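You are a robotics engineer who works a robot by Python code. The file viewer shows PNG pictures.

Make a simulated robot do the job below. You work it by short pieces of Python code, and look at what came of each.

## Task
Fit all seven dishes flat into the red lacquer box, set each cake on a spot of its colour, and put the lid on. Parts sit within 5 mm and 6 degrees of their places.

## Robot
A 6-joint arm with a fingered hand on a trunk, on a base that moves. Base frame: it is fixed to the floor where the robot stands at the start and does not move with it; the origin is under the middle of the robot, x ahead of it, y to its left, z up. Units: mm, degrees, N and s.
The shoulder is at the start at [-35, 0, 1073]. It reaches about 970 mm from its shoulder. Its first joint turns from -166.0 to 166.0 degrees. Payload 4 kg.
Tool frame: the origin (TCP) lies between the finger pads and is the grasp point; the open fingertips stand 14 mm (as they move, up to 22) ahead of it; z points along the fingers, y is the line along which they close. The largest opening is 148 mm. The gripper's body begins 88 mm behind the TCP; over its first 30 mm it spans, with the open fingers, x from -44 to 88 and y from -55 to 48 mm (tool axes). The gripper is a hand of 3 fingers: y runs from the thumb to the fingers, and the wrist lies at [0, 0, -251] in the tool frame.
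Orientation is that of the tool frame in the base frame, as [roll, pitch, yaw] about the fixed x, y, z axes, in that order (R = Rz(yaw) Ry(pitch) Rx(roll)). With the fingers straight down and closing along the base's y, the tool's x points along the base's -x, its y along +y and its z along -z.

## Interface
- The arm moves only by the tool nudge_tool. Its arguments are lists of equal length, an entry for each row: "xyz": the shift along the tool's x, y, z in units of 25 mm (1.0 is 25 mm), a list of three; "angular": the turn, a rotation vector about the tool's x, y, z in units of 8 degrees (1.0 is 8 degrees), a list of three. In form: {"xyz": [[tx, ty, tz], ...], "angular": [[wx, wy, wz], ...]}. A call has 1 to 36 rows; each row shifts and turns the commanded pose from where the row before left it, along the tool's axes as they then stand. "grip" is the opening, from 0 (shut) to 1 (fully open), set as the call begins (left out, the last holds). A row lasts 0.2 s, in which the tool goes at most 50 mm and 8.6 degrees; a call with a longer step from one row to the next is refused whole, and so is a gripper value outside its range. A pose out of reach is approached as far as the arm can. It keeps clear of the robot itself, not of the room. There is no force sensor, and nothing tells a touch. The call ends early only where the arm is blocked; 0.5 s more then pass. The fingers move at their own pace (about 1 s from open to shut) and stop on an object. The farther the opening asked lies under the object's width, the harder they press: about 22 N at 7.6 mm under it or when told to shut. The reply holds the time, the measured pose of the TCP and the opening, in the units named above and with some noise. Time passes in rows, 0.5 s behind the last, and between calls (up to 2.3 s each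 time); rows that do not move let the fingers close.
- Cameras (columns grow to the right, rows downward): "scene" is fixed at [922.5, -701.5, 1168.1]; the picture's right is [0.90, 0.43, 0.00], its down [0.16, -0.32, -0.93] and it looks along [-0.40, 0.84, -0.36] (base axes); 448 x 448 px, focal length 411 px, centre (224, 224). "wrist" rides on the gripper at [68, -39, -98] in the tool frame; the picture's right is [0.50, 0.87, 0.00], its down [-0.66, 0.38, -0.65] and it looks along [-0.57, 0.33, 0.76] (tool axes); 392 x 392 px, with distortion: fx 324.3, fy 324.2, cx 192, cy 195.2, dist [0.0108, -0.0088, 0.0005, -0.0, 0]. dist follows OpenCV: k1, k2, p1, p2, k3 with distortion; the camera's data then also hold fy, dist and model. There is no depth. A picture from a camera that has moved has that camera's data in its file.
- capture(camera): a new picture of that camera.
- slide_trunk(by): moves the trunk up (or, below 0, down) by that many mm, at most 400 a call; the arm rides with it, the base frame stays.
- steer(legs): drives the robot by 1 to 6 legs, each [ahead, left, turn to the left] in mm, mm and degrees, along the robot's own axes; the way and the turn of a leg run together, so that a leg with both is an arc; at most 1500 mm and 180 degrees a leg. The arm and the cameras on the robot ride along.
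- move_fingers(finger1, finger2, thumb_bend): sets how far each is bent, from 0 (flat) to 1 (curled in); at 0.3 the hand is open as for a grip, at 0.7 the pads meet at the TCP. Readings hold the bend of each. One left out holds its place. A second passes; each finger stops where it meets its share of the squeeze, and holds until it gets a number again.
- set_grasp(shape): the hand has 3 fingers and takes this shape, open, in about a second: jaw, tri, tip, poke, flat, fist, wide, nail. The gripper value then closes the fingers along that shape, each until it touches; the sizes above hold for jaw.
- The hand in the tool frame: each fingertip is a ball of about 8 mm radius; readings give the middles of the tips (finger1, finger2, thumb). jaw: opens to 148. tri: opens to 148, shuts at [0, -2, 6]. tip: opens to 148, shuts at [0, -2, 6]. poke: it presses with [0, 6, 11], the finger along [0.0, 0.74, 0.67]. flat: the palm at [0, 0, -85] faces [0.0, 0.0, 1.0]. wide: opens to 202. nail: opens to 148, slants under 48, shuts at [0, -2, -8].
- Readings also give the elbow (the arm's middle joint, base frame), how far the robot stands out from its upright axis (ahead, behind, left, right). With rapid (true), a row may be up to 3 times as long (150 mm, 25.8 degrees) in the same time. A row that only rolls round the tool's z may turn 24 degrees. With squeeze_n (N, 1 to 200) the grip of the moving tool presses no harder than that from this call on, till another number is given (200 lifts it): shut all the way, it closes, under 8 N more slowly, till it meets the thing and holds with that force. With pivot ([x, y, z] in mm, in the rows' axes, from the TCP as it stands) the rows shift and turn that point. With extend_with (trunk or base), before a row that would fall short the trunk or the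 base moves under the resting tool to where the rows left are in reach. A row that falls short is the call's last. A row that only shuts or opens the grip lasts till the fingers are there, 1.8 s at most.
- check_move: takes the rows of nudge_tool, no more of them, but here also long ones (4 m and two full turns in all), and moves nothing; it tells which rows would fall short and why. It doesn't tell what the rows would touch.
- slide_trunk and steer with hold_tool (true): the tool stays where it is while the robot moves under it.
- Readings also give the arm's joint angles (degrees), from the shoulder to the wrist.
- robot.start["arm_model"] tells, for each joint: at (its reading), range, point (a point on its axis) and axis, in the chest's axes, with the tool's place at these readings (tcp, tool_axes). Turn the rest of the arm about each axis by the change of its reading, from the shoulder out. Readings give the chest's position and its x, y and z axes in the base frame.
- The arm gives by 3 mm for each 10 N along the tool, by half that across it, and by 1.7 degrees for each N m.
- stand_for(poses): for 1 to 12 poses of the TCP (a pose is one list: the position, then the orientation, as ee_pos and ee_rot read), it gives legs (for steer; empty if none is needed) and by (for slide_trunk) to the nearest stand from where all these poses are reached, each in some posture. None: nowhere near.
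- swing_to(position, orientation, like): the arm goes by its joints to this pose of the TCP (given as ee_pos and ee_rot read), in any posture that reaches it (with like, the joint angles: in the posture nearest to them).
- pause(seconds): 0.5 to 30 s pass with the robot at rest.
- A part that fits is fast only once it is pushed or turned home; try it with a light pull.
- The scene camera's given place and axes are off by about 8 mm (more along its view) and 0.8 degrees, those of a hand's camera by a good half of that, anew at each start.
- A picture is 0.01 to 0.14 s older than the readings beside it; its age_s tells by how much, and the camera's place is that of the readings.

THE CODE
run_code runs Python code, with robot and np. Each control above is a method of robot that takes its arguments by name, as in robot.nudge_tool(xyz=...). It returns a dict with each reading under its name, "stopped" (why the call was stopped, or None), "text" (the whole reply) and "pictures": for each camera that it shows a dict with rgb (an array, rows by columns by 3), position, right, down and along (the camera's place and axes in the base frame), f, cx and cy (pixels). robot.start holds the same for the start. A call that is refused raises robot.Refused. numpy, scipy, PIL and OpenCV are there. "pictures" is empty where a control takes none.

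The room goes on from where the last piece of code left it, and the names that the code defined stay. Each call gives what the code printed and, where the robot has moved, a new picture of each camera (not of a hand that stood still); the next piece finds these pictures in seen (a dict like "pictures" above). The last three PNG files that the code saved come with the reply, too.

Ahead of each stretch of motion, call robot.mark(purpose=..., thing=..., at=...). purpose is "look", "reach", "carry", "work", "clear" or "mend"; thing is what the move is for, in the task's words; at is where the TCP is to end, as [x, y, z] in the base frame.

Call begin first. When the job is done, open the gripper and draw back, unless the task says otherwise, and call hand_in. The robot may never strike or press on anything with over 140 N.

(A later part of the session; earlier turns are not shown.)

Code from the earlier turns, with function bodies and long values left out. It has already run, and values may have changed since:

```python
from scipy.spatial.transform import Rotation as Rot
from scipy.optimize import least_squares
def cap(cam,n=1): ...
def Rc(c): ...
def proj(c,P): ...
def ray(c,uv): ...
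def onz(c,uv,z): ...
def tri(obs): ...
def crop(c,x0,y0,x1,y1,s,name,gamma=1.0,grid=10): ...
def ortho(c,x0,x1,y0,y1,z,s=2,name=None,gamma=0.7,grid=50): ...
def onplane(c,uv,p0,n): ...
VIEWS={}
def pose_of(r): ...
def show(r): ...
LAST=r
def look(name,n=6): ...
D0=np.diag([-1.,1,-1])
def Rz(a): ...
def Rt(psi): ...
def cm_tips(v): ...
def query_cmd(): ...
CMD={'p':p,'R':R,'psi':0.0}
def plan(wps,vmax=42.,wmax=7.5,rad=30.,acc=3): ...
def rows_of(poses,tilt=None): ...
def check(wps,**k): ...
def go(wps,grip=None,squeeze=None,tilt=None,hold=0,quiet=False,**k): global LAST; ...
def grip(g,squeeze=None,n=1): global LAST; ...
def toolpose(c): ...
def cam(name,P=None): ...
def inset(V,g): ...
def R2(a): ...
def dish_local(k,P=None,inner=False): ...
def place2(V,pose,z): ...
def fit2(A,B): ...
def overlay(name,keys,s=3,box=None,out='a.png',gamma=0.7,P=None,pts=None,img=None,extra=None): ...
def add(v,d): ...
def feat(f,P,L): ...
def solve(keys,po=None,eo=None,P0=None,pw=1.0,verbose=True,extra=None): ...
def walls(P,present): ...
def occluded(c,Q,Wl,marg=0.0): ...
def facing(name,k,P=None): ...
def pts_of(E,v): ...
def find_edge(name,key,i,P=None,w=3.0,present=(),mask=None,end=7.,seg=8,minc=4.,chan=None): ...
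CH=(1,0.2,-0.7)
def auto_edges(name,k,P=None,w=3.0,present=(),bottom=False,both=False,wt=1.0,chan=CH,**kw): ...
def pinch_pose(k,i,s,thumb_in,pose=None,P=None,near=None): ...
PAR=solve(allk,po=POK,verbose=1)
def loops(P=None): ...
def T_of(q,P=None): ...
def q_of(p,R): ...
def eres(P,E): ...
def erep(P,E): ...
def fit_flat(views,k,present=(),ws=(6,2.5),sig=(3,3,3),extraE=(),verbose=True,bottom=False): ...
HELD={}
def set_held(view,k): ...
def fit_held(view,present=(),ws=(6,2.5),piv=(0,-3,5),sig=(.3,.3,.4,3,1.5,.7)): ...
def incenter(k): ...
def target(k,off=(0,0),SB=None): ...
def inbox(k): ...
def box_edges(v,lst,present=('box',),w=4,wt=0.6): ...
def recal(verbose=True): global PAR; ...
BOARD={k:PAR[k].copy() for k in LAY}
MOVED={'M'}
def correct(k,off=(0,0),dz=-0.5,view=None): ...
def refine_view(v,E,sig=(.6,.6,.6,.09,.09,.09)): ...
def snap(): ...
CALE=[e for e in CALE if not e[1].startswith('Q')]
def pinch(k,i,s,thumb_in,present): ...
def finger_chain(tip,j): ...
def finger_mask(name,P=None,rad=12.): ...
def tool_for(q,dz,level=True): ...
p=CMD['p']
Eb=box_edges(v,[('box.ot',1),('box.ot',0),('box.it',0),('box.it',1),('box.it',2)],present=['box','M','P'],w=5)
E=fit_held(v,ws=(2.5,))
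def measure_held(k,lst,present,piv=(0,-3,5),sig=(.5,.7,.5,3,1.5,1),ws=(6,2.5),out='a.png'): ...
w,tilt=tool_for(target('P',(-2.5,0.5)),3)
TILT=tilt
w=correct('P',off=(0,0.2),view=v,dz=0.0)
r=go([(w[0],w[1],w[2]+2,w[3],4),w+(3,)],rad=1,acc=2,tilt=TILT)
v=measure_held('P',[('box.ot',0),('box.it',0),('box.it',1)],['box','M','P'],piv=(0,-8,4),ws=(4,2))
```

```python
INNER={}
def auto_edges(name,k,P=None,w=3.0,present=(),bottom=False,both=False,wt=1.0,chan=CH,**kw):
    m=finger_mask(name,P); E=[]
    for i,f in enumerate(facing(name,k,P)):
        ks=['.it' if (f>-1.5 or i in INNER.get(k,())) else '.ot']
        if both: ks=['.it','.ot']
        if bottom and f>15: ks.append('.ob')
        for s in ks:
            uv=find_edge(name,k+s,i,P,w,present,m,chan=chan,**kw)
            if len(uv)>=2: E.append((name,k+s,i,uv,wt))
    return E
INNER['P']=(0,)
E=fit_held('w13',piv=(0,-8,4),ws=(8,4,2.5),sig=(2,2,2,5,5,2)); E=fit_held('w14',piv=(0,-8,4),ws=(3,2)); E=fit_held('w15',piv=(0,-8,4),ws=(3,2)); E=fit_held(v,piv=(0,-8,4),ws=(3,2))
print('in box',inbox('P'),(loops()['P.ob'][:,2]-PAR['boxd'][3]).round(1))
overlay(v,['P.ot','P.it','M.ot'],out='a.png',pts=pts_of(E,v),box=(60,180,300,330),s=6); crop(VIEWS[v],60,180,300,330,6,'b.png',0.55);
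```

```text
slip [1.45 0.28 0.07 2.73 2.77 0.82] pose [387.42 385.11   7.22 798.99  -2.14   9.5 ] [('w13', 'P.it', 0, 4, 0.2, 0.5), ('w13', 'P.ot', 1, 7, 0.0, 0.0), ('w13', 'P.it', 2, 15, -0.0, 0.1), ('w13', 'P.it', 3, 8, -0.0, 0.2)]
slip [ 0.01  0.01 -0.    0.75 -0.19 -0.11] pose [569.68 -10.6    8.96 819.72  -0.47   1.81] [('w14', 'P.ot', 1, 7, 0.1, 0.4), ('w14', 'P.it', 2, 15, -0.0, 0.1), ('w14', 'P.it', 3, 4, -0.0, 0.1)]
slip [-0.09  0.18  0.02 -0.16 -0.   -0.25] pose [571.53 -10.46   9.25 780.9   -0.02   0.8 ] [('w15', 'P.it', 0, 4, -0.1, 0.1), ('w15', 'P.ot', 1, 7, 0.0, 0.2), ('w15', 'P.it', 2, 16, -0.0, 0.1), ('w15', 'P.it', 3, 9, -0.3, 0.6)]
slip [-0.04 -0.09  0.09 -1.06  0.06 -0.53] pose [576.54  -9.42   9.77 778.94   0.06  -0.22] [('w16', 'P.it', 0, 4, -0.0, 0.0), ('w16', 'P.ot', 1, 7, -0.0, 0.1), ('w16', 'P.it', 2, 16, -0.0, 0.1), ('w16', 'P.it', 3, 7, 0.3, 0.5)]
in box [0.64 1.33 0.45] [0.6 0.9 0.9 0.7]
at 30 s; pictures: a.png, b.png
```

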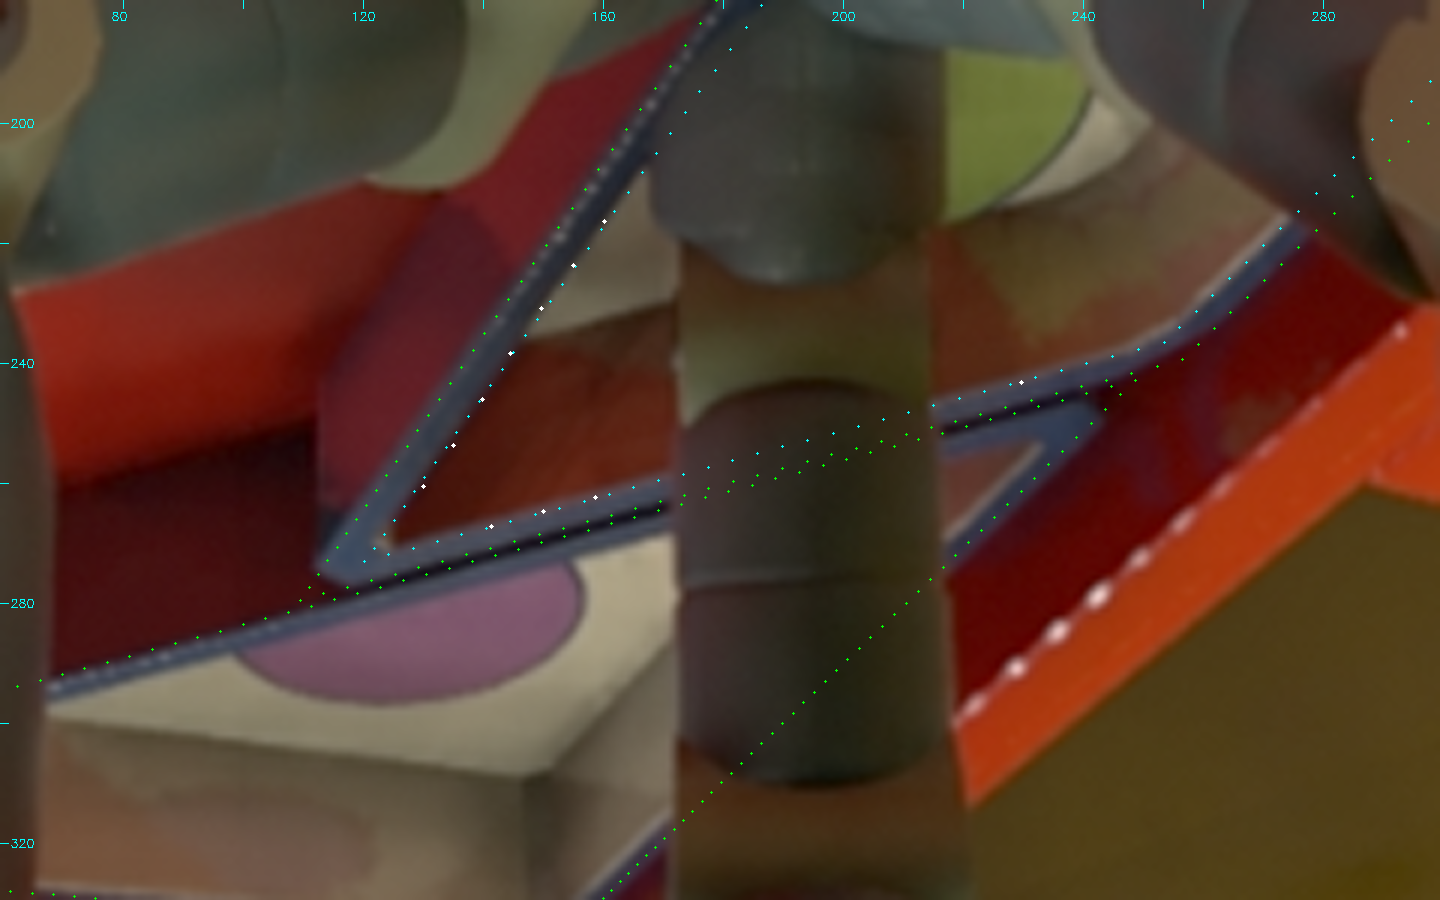

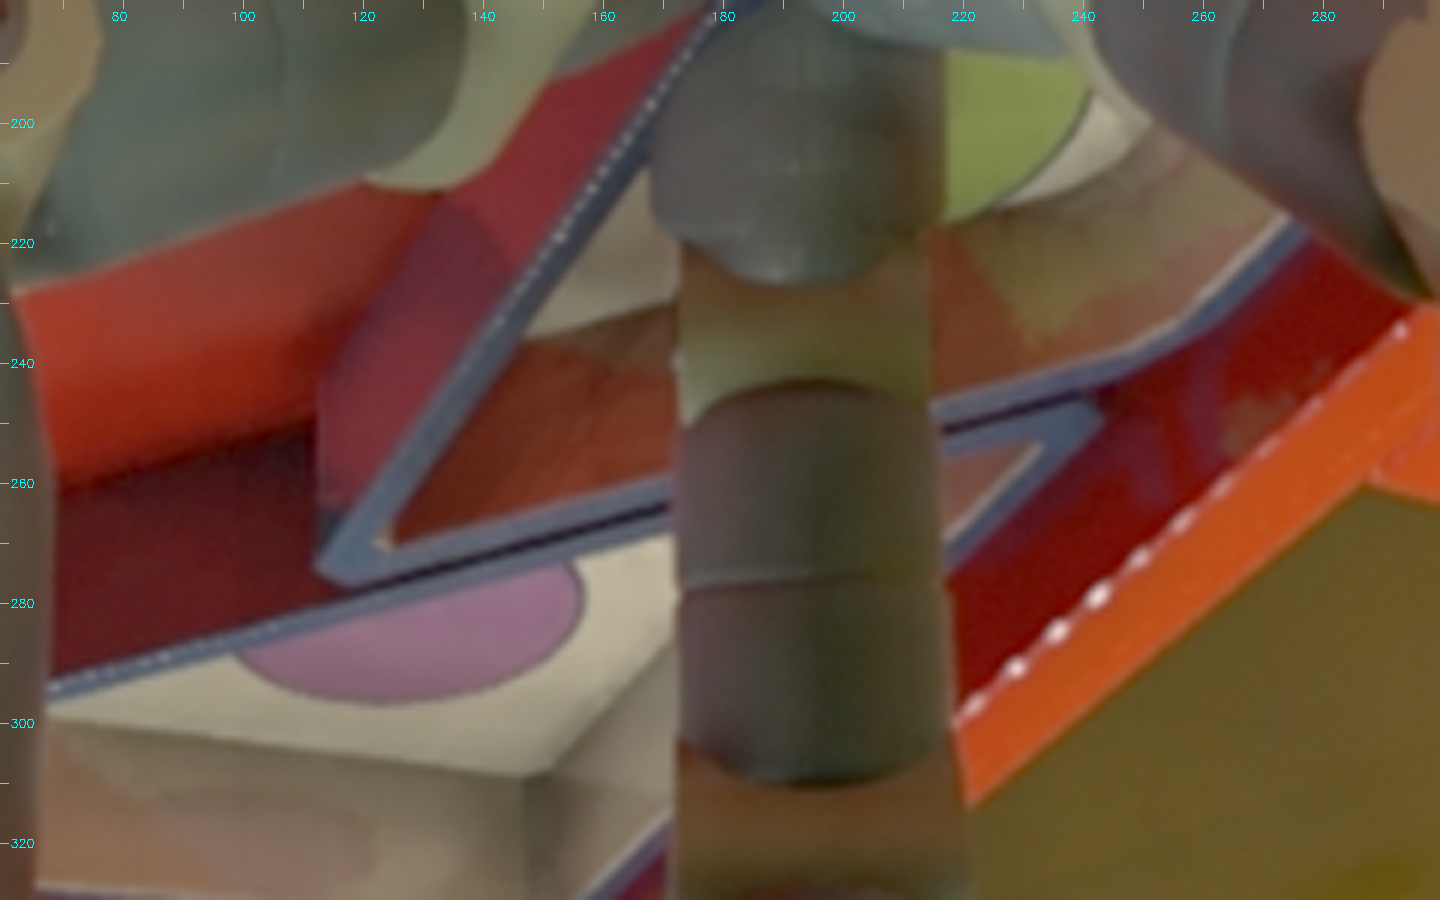

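```python
w=correct('P',off=(0.3,0.1),view=v,dz=0.0)
r=go([w+(3,)],acc=1,tilt=TILT)
robot.mark(purpose='clear',thing='parallelogram dish',at=[CMD['p'][0],CMD['p'][1],830])
r=grip(0.2)
def measure_rest(k,lst,present,others=(),out='a.png',ws=(5,2.5)):
    v=snap(); PAR[k]=np.r_[PAR[k][:3],PAR['boxd'][3]+PAR['dd'][1]]
    Eb=box_edges(v,lst,present=present,w=5); refine_view(v,Eb); Eb=box_edges(v,lst,present=present,w=2.5); refine_view(v,Eb); E=[]
    for j in (k,)+tuple(others):
        E+=fit_flat([v],j,present=present,ws=ws if j==k else (2.5,),sig=(2,2,2) if j==k else (.7,.7,.5)); print(j,'in box',inbox(j))
    overlay(v,present,out=out,pts=pts_of(E+Eb,v)); return v
PAR['P'][:3]=target('P',(0.3,0.1))
v=measure_rest('P',[('box.ot',0),('box.it',0),('box.it',1)],['box','M','P'])
```

```text
correction [-0.2  -1.13] -0.78 -0.45
t 30.7 rows 1 stopped None pos [559.4 -18.  778.5] err [-1.4  0.5  0.5] rot err [0.11 0.21 0.19] open 11.8 q [4.4, 27.3, 0.0, 127.5, 33.3, 7.8, -46.6]
t 31.7 grip: open 29.4 tips [[19.2, 11.4, 5.9], [-19.0, 11.5, 5.8], [0.1, -22.8, 6.3]] err [-1.1 -0.5  0.8] [0.12 0.11 0.28] None
view w17
view [ 0.1  -0.    0.15 -0.01 -0.01  0.  ] [('w17', 'box.ot', 0, 6, 0.0, 0.2), ('w17', 'box.it', 0, 8, -0.2, 1.8), ('w17', 'box.it', 1, 21, 0.0, 0.1)]
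view [ 0.03 -0.1   0.21 -0.01 -0.    0.01] [('w17', 'box.ot', 0, 7, 0.1, 0.2), ('w17', 'box.it', 0, 9, -0.2, 0.1), ('w17', 'box.it', 1, 21, 0.0, 0.1)]
P [577.24 -10.34   9.75 778.17] moved [0.84 0.35 0.43] [('w17', 'P.it', 0, 5, 0.2, 0.2), ('w17', 'P.ot', 1, 4, 0.9, 0.0), ('w17', 'P.it', 2, 15, 0.0, 0.1), ('w17', 'P.it', 3, 20, 0.1, 0.4)]
P in box [1.18 0.31 0.43]
at 32 s; pictures: scene, wrist, a.png
```

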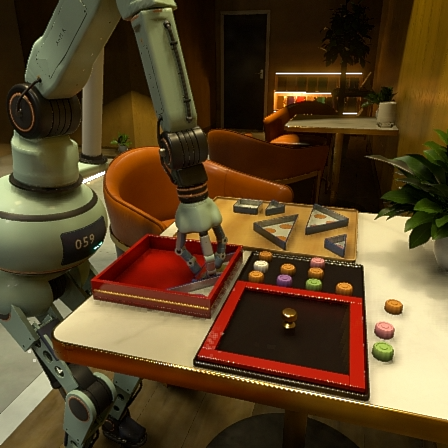

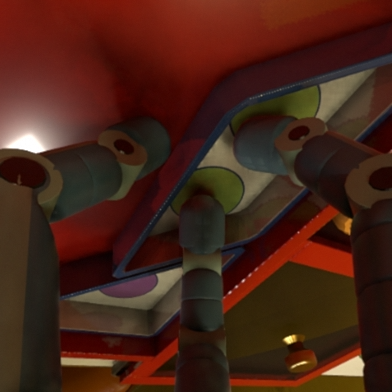

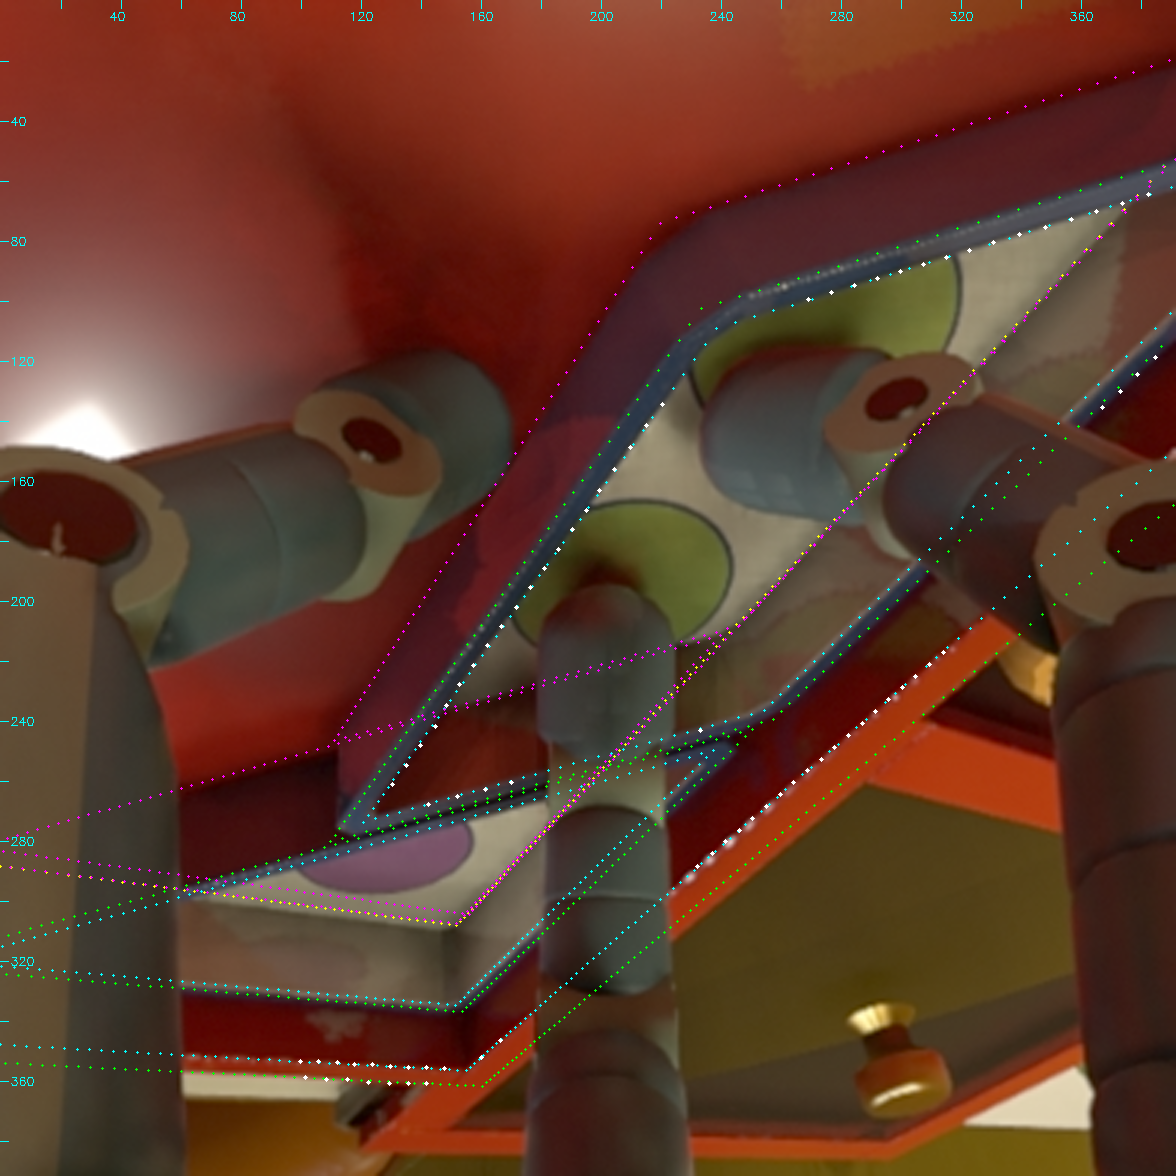

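```python
PAR['boxd'][3]=758.0; PAR['M'][3]=PAR['P'][3]=758+PAR['dd'][1]
E=fit_flat([v],'P',present=['box','M','P'],ws=(2.5,)); print(inbox('P'))
PAR['S2']=np.array([549.5,423.5,-81.7])
xy,psi=pinch_pose('S2',1,0.245,True,near=-40); print(xy,psi)
robot.mark(purpose='reach',thing='small triangle dish',at=[xy[0],xy[1],776])
p=CMD['p']
r=go([(p[0]-4,p[1],835,CMD['psi'],25),(xy[0],xy[1],840,psi,44)],rad=35,grip=0.2)
v=snap(); overlay(v,['S2','Q','L2','L1'],out='a.png');
```

```text
P [576.83 -10.08   9.63 778.79] moved [-0.41  0.26 -0.12] [('w17', 'P.it', 0, 5, -0.1, 0.2), ('w17', 'P.ot', 1, 3, 0.3, 0.0), ('w17', 'P.it', 2, 15, -0.0, 0.1), ('w17', 'P.it', 3, 20, 0.1, 0.4)]
[0.82 0.63 0.31]
[571.1494491  441.27836152] -36.700000000000045
t 35.2 rows 15 stopped None pos [571.  439.2 838.4] err [-0.1 -2.1 -1.6] rot err [-0.36  0.02  0.2 ] open 29.8 q [-46.3, 46.1, 0.0, 74.3, -9.0, 53.4, -2.5]
view w18
at 35 s; pictures: scene, wrist, a.png
```

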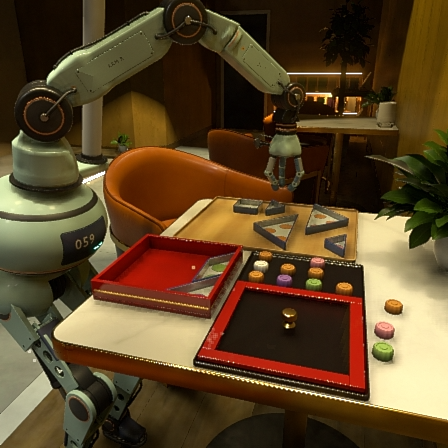

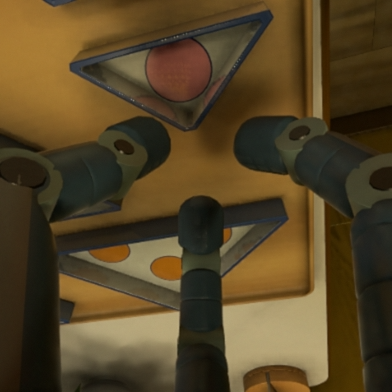

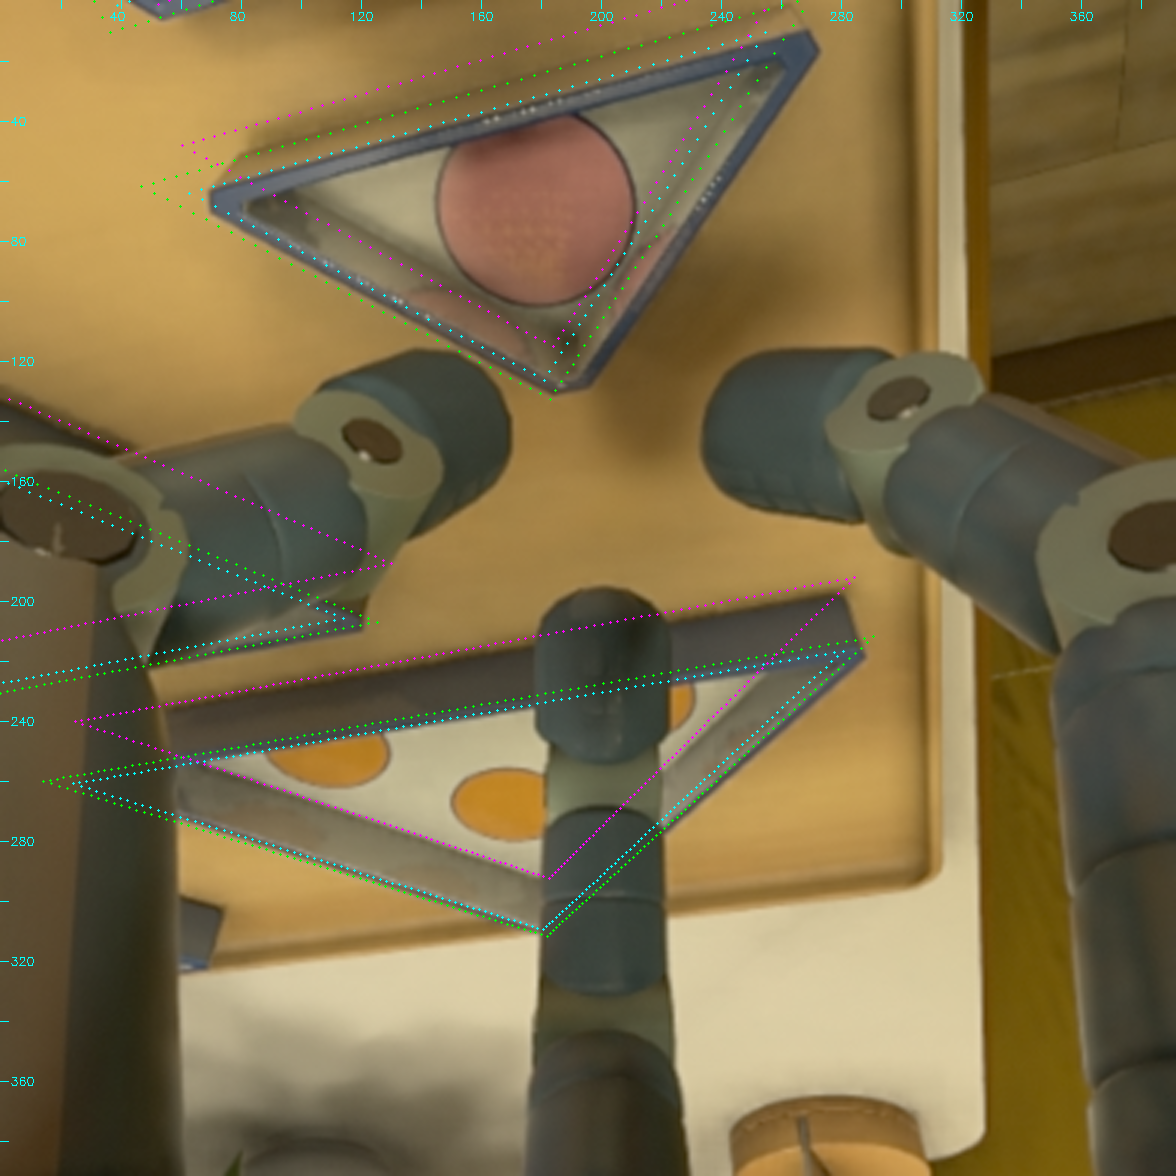

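```python
PRES=['box','lid','S1','S2','Q','L1','L2']
PAR['S2'][:2]+=[2.5,3.5]
E=fit_flat([v],'S2',present=PRES,ws=(7,4,2.5)); EL=fit_flat([v],'L2',present=PRES,ws=(5,2.5))
BOARD['S2']=PAR['S2'].copy(); BOARD['L2']=PAR['L2'].copy()
CALE+=E+EL; recal(); PAR['boxd'][3]=758.0; print(erep(PAR,E+EL),PAR['S2'],PAR['L2'],PAR['L1'])
overlay(v,['S2','Q','L2','L1'],out='a.png',pts=pts_of(E+EL,v));
```

```text
S2 [552.41 428.31 -82.24] moved [ 0.41  1.31 -0.54] [('w18', 'S2.ot', 0, 10, -0.5, 0.0), ('w18', 'S2.ot', 1, 15, -0.3, 0.2), ('w18', 'S2.it', 2, 19, -0.3, 0.2)]
L2 [705.57 394.11   7.72] moved [ 0.9   1.45 -0.94] [('w18', 'L2.ot', 0, 11, -0.1, 0.1), ('w18', 'L2.ot', 1, 9, -0.0, 0.0), ('w18', 'L2.it', 2, 16, -0.0, 0.1)]
wc [-2.04 -3.68 -0.09  0.22 -0.33 -0.46]
box [498.86 -51.39   9.32]
boxd [790.25 118.31 110.56 757.22 749.43]
dd [776.15  20.78 220.42   0.85   2.88]
{'v_w0': [0.25, -0.1, 0.31, -0.05, -0.06, -0.03], 'v_w1': [-0.3, 1.41, 0.51, -0.23, -0.15, -0.07], 'v_w10': [0.34, 0.07, -0.25, -0.03, -0.01, 0.03], 'v_w18': [-0.13, -0.08, 0.39, -0.02, 0.0, 0.0], 'v_w2': [-0.14, -0.18, -0.3, 0.05, 0.02, -0.01], 'v_w3': [-0.23, 0.5, -0.62, 0.02, 0.01, 0.1], 'v_w4': [0.18, 0.03, 0.42, 0.02, -0.04, -0.01], 'v_w6': [-0.21, -0.3, 0.19, -0.01, 0.01, 0.0], 'v_w7': [-0.08, 0.07, -0.17, 0.01, -0.01, -0.01], 'v_w8': [0.04, -0.05, -0.03, 0.01, -0.02, -0.02]}
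[('w18', 'S2.ot', 0, 10, -0.0, 0.0), ('w18', 'S2.ot', 1, 15, -0.1, 0.2), ('w18', 'S2.it', 2, 19, 0.0, 0.1), ('w18', 'L2.ot', 0, 11, -0.0, 0.1), ('w18', 'L2.ot', 1, 9, -0.0, 0.0), ('w18', 'L2.it', 2, 16, -0.0, 0.1)] [552.11295497 428.40364451 -82.08988655] [705.81760634 393.97490688   7.77606664] [617.62748686 271.25202563 -81.74158257]
at 35 s; pictures: a.png
```

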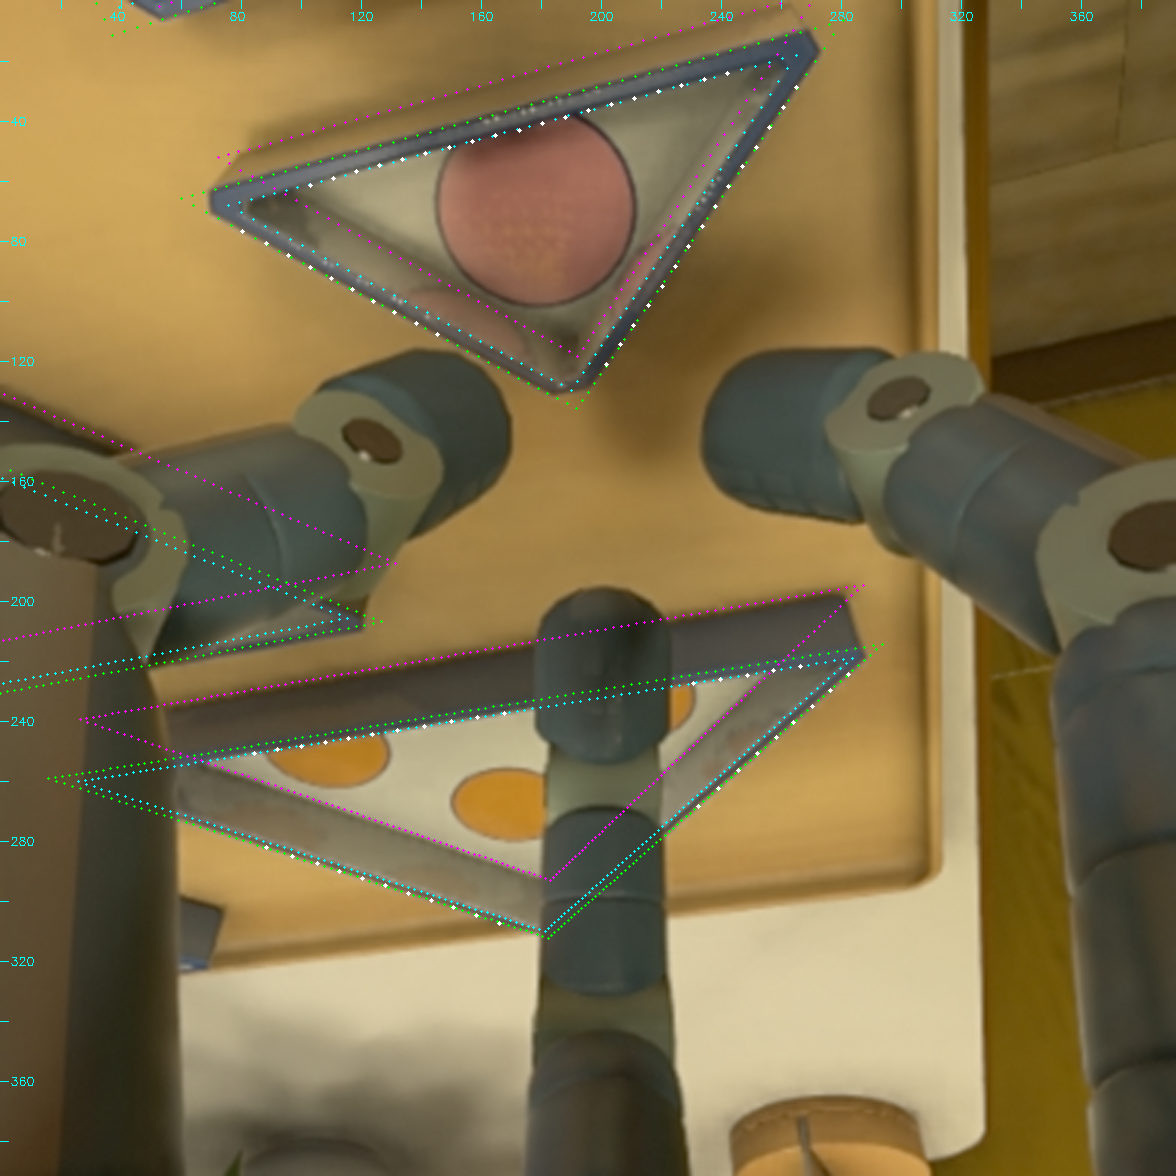

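```python
ZP=776.8
v,E,o=pinch('S2',1,0.255,True,PRES)
overlay(v,['S2'],out='b.png',pts=pts_of(E,v))
if abs(o[1])<2.5:
    r=grip(0.0); v2=snap(); MOVED.add('S2'); E=fit_flat([v2],'S2',ws=(8,4,2.5)); set_held(v2,'S2'); overlay(v2,['S2'],out='a.png',pts=pts_of(E,v2))
```

```text
pinch at [573.2317685  446.39680464] -37.089886554943746
t 36.5 rows 5 stopped None pos [573.6 446.  776.2] err [ 0.4 -0.4 -0.6] rot err [-0.16  0.12 -0.01] open 29.8 q [-45.8, 53.0, 0.0, 72.0, -9.4, 48.7, -1.5]
view w19
S2 [551.96 427.93 -82.06] moved [-0.16 -0.47  0.03] [('w19', 'S2.ot', 0, 4, 0.4, 0.1), ('w19', 'S2.ot', 1, 11, 0.1, 0.1), ('w19', 'S2.it', 2, 28, 0.1, 0.1)]
wall offset in tool [-0.1   0.42 -1.65] 0.03
t 38.0 grip: open 1.7 tips [[4.9, 4.6, 5.9], [-5.7, 4.0, 5.0], [0.2, -8.6, 6.1]] err [ 0.3 -0.6 -0.6] [-0.16  0.12 -0.01] None
view w20
S2 [552.19 427.8  -81.97] moved [ 0.24 -0.13  0.09] [('w20', 'S2.ot', 0, 5, 1.0, 0.1), ('w20', 'S2.ot', 1, 10, 0.1, 0.1), ('w20', 'S2.it', 2, 28, 0.1, 0.2)]
held at [  5.64 -26.43  -0.85]
at 38 s; pictures: scene, wrist, b.png, a.png
```

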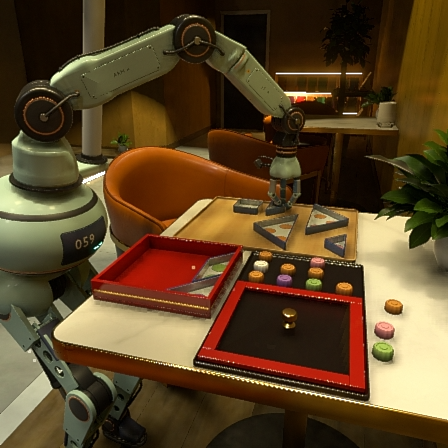

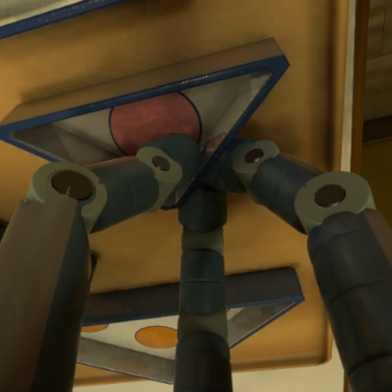

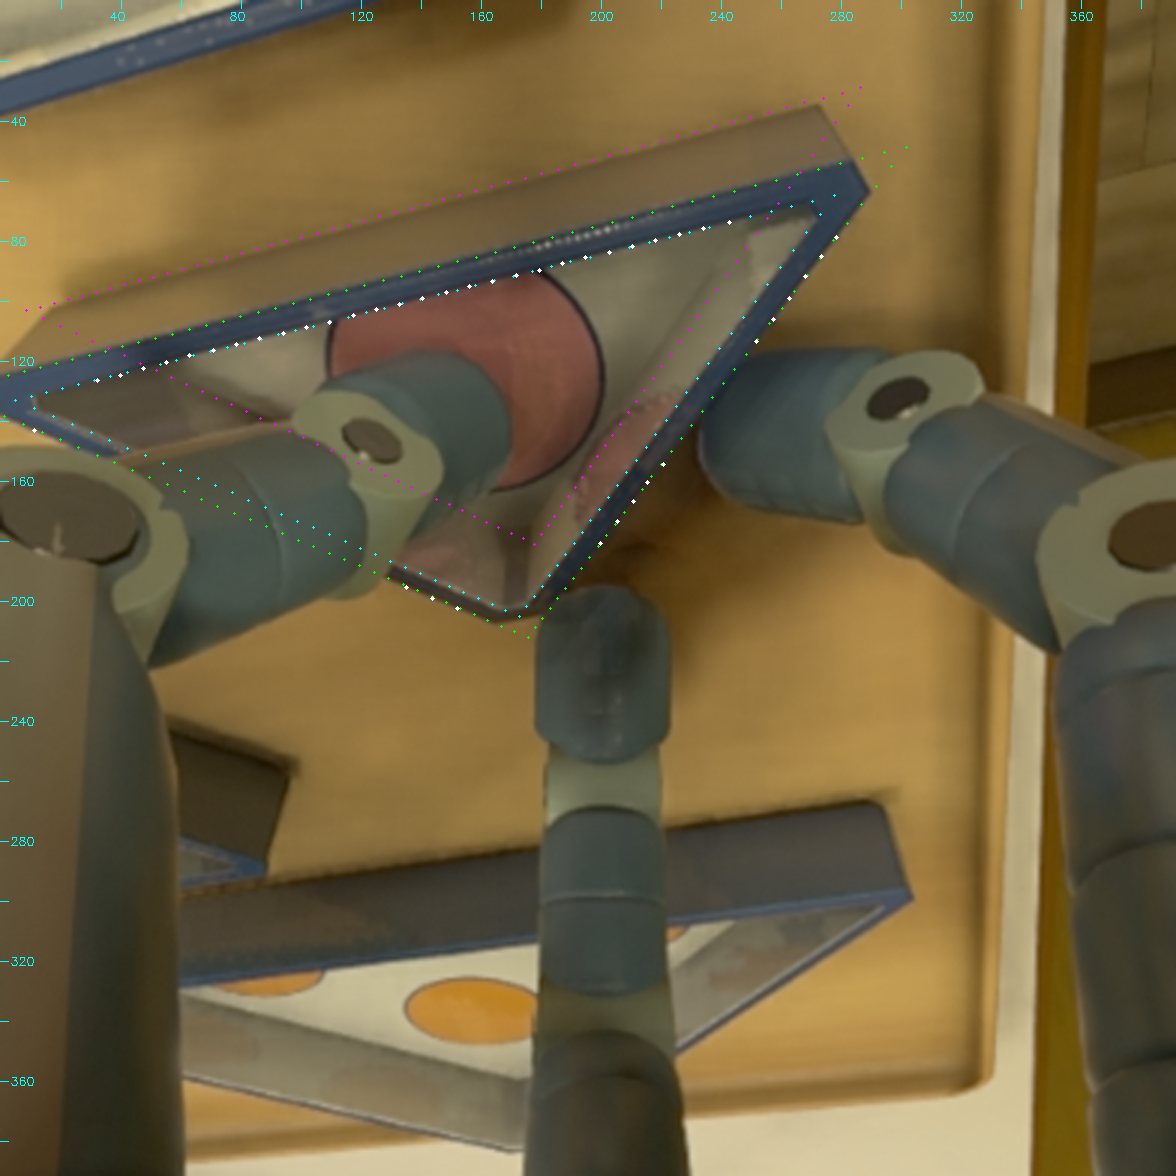

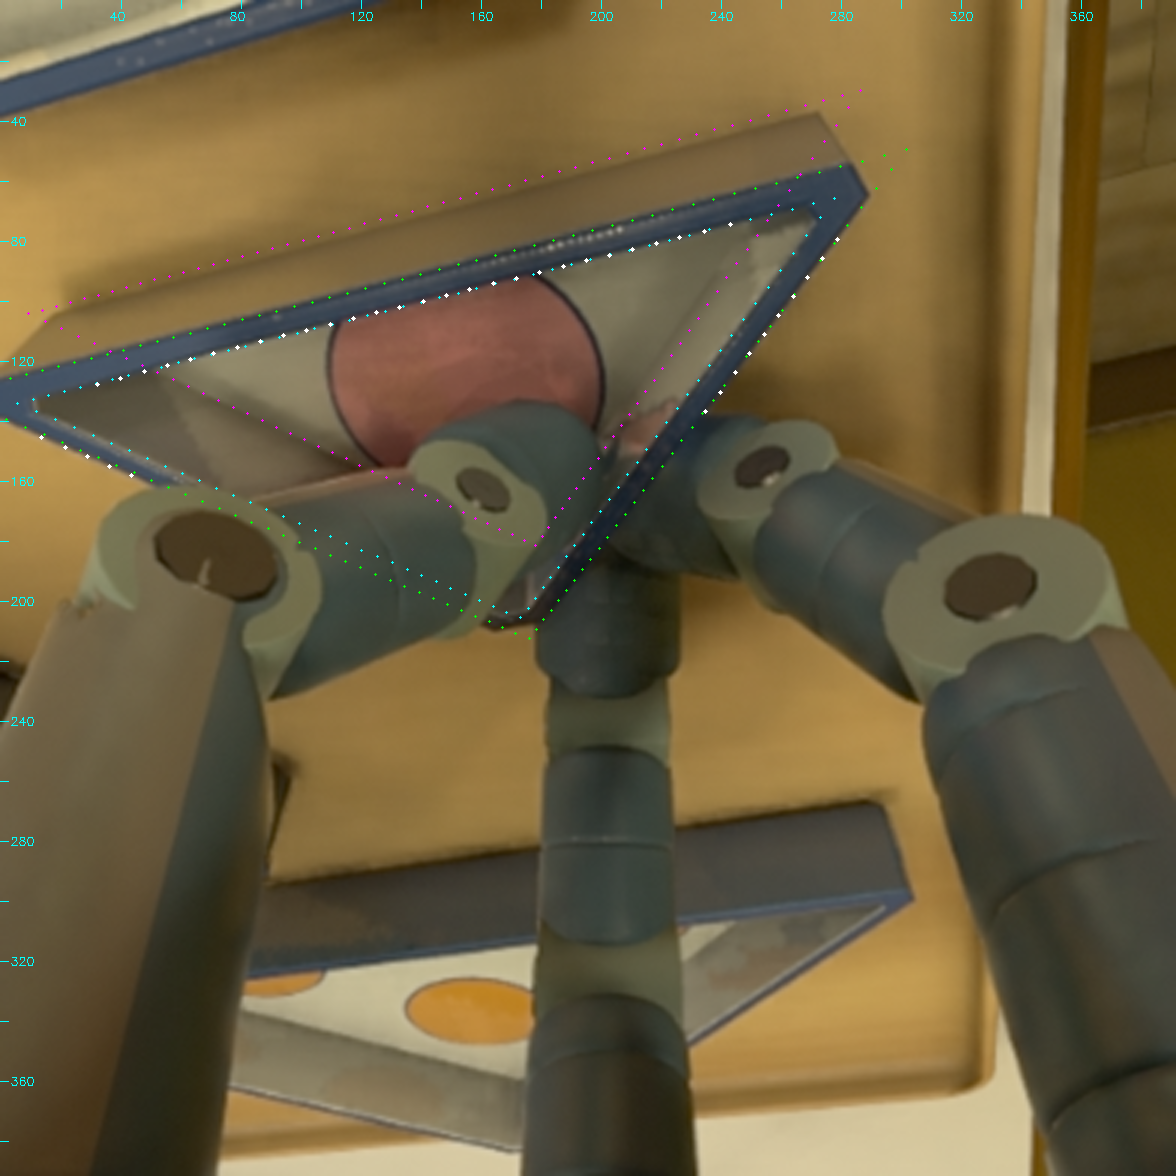

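```python
w,tilt=tool_for(target('S2',(1,5)),42); print(w,tilt)
robot.mark(purpose='carry',thing='small triangle dish',at=list(tool_for(target('S2'),0)[0][:3]))
p=CMD['p']
r=go([(p[0],p[1],835,CMD['psi'],25),(w[0],w[1],w[2]+14,w[3],44),tuple(w)+(20,)],rad=25,tilt=tilt); print(r['fingertips'])
v=measure_held('S2',[('box.ot',3),('box.it',3),('box.it',2),('box.ot',2),('box.it',0),('box.ot',0),('box.it',1)],['box','M','P','S2'],ws=(8,4,2.5))
```

```text
[ 441.29140195 -126.10789472  819.78622486   54.15796455] [-0.1421858  -0.31900333  0.        ]
t 42.2 rows 18 stopped None pos [ 443.  -125.4  820.8] err [1.7 0.7 1. ] rot err [-1.34  0.65 -0.06] open 2.4 q [21.0, 16.8, 0.0, 138.0, 7.0, 16.0, -171.8]
[[4.3, 3.3, 5.2], [-5.7, 4.0, 5.0], [0.8, -8.3, 5.6]]
view w21
slip [ 5.08  0.73  0.29  4.78  0.83 -1.09] pose [ 457.96 -147.58   10.37  824.15   -4.81   -2.76] [('w21', 'S2.ot', 0, 5, -0.1, 1.0), ('w21', 'S2.ot', 1, 12, -0.1, 0.4), ('w21', 'S2.it', 2, 19, -0.2, 1.2)]
view [ 0.3  -0.66 -0.19 -0.13  0.1  -0.07] [('w21', 'box.ot', 3, 21, 0.2, 1.5), ('w21', 'box.it', 3, 13, 0.5, 0.8), ('w21', 'box.it', 2, 21, 0.2, 0.1), ('w21', 'box.ot', 2, 21, 0.4, 2.5), ('w21', 'box.it', 0, 43, 0.7, 0.4), ('w21', 'box.ot', 0, 27, -1.5, 0.9)]
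view [ 0.37 -0.63 -0.53 -0.18  0.09 -0.06] [('w21', 'box.ot', 3, 22, 0.1, 0.6), ('w21', 'box.it', 3, 12, 0.2, 0.6), ('w21', 'box.it', 2, 21, -0.3, 0.1), ('w21', 'box.ot', 2, 18, 0.4, 0.5), ('w21', 'box.it', 0, 46, 0.8, 0.5), ('w21', 'box.ot', 0, 31, -1.1, 0.9)]
in box [-0.42  3.14  1.  ] tilt [-5.  -2.7] foot [48.2 41.6 45. ]
at 42 s; pictures: scene, wrist, a.png
```

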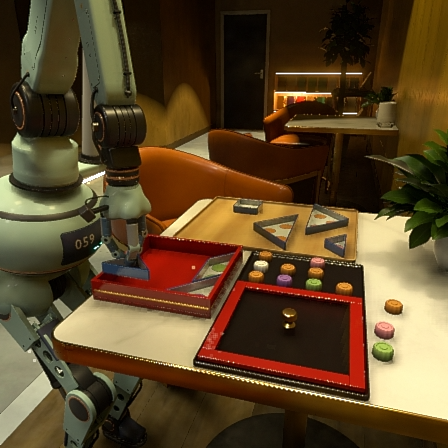

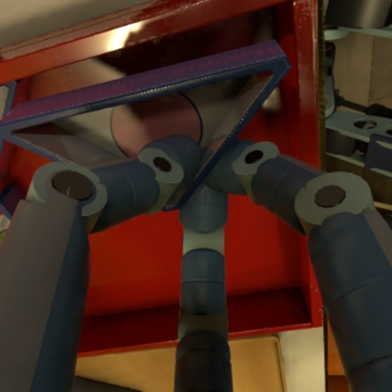

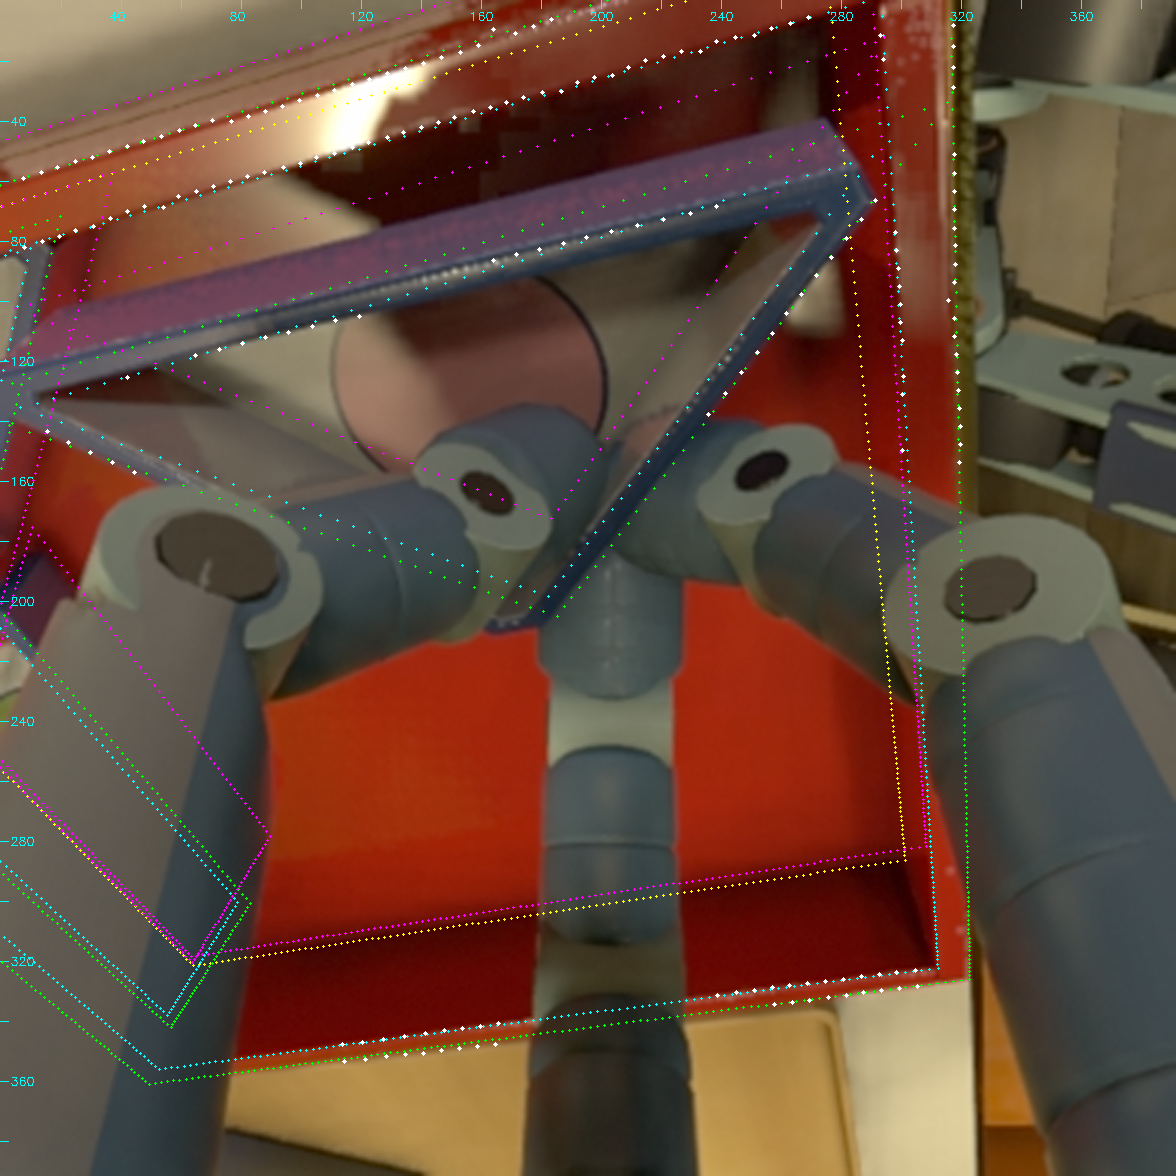

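```python
AM=robot.start['arm_model']; JI=[0,1,3,4,5,6]
def fk(q,r=None):
    r=r or LAST; R=np.eye(3); t=np.zeros(3)
    for j in JI:
        Rj=Rot.from_rotvec(np.radians(q[j]-AM['at'][j])*np.array(AM['axis'][j])/np.linalg.norm(AM['axis'][j])).as_matrix(); pj=np.array(AM['point'][j])
        t=t+R@(pj-Rj@pj); R=R@Rj
    C=np.array(r['chest axes']).T; TA=np.array(AM['tool_axes']).T
    return np.array(r['chest position'])+C@(R@np.array(AM['tcp'])+t), C@R@TA
def ik(w,tilt=(0,0,0),q0=None,shift=(0,0,0)):
    q0=np.array(LAST['joint angles'] if q0 is None else q0,float); Rg=Rot.from_rotvec(np.radians(tilt)).as_matrix()@Rt(w[3])
    def f(x):
        q=q0.copy(); q[JI]=x; p,R=fk(q); return np.r_[p+shift-np.array(w[:3]),300*Rot.from_matrix(R@Rg.T).as_rotvec()]
    s=least_squares(f,q0[JI]); q=q0.copy(); q[JI]=s.x; return q.round(1),round(float(np.linalg.norm(s.fun)),1)
print(fk(LAST['joint angles'])[0],LAST['ee_pos'])
wf=tool_for(target('S2'),0)[0]
for tl in [(0,0,0),(-2,0,0),(-3,0,0),(-2.5,1,0),(-2,2,0),(-3,2,0)]: print(tl,ik(wf,tl))
wq=list(pinch_pose('Q',0,.5,True,pose=target('Q'),near=50)); print('Q',ik([*wq[0],779,wq[1]]))
wq=list(pinch_pose('S1',0,.745,True,pose=target('S1'),near=50)); print('S1',ik([*wq[0],779,wq[1]]))
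CH=(1,0,-1)
def auto_edges(name,k,P=None,w=3.0,present=(),bottom=False,both=False,wt=1.0,chan=None,**kw):
    m=finger_mask(name,P); E=[]
    for i,f in enumerate(facing(name,k,P)):
        ks=['.it' if (f>-1.5 or i in INNER.get(k,())) else '.ot']
        if both: ks=['.it','.ot']
        if bottom and f>15: ks.append('.ob')
        for s in ks:
            uv=find_edge(name,k+s,i,P,w,present,m,chan=chan or CH,**kw)
            if len(uv)>=2: E.append((name,k+s,i,uv,wt))
    return E
PAR['S2']=BOARD['S2'].copy(); E=fit_flat(['w20'],'S2',ws=(4,2.5)); set_held('w20','S2')
E=fit_held(v,ws=(4,2),sig=(.5,.7,.5,3,1.5,1)); print(inbox('S2'))
overlay(v,['S2'],out='a.png',pts=pts_of(E,v),box=(0,20,310,230),s=5); crop(VIEWS['w20'],0,20,310,230,5,'b.png',0.7,20);
```

```text
[ 442.05573923 -124.38593639  820.71347244] [443.0, -125.4, 820.8]
(0, 0, 0) (array([  22.1,   24.6,    0. ,  136.6,   20.4,   10.4, -185.2]), 0.0)
(-2, 0, 0) (array([  20.7,   24.4,    0. ,  137.1,   10.1,    8.8, -173.7]), 0.0)
(-3, 0, 0) (array([  20. ,   24.3,    0. ,  137.4,    3.4,    8.1, -166.3]), 0.0)
(-2.5, 1, 0) (array([  20.1,   24.6,    0. ,  136.5,    3.6,    9.9, -166.7]), 0.0)
(-2, 2, 0) (array([  20.2,   24.8,    0. ,  135.7,    3.8,   11.6, -167. ]), 0.0)
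(-3, 2, 0) (array([  19.5,   24.8,    0. ,  135.9,   -1.4,   11. , -161.1]), 0.0)
Q (array([  13.4,   24.9,    0. ,  133.9,   10.8,   12. , -168.4]), 0.0)
S1 (array([   5.1,   26.2,    0. ,  129.2,    3.3,   15. , -152.7]), 0.0)
S2 [552.17 427.78 -82.02] moved [ 0.05 -0.62  0.07] [('w20', 'S2.ot', 0, 5, 1.0, 0.1), ('w20', 'S2.ot', 1, 10, 0.1, 0.2), ('w20', 'S2.it', 2, 28, 0.1, 0.1)]
held at [  5.64 -26.47  -0.85]
slip [-0.04  0.08 -0.37  0.33 -0.72  0.97] pose [ 461.54 -145.54    8.16  822.26   -1.14    0.05] [('w21', 'S2.ot', 0, 5, 0.1, 0.2), ('w21', 'S2.ot', 1, 10, 0.1, 0.3), ('w21', 'S2.it', 2, 28, -0.0, 0.3)]
[ 3.2   5.26 -1.16]
at 42 s; pictures: a.png, b.png
```

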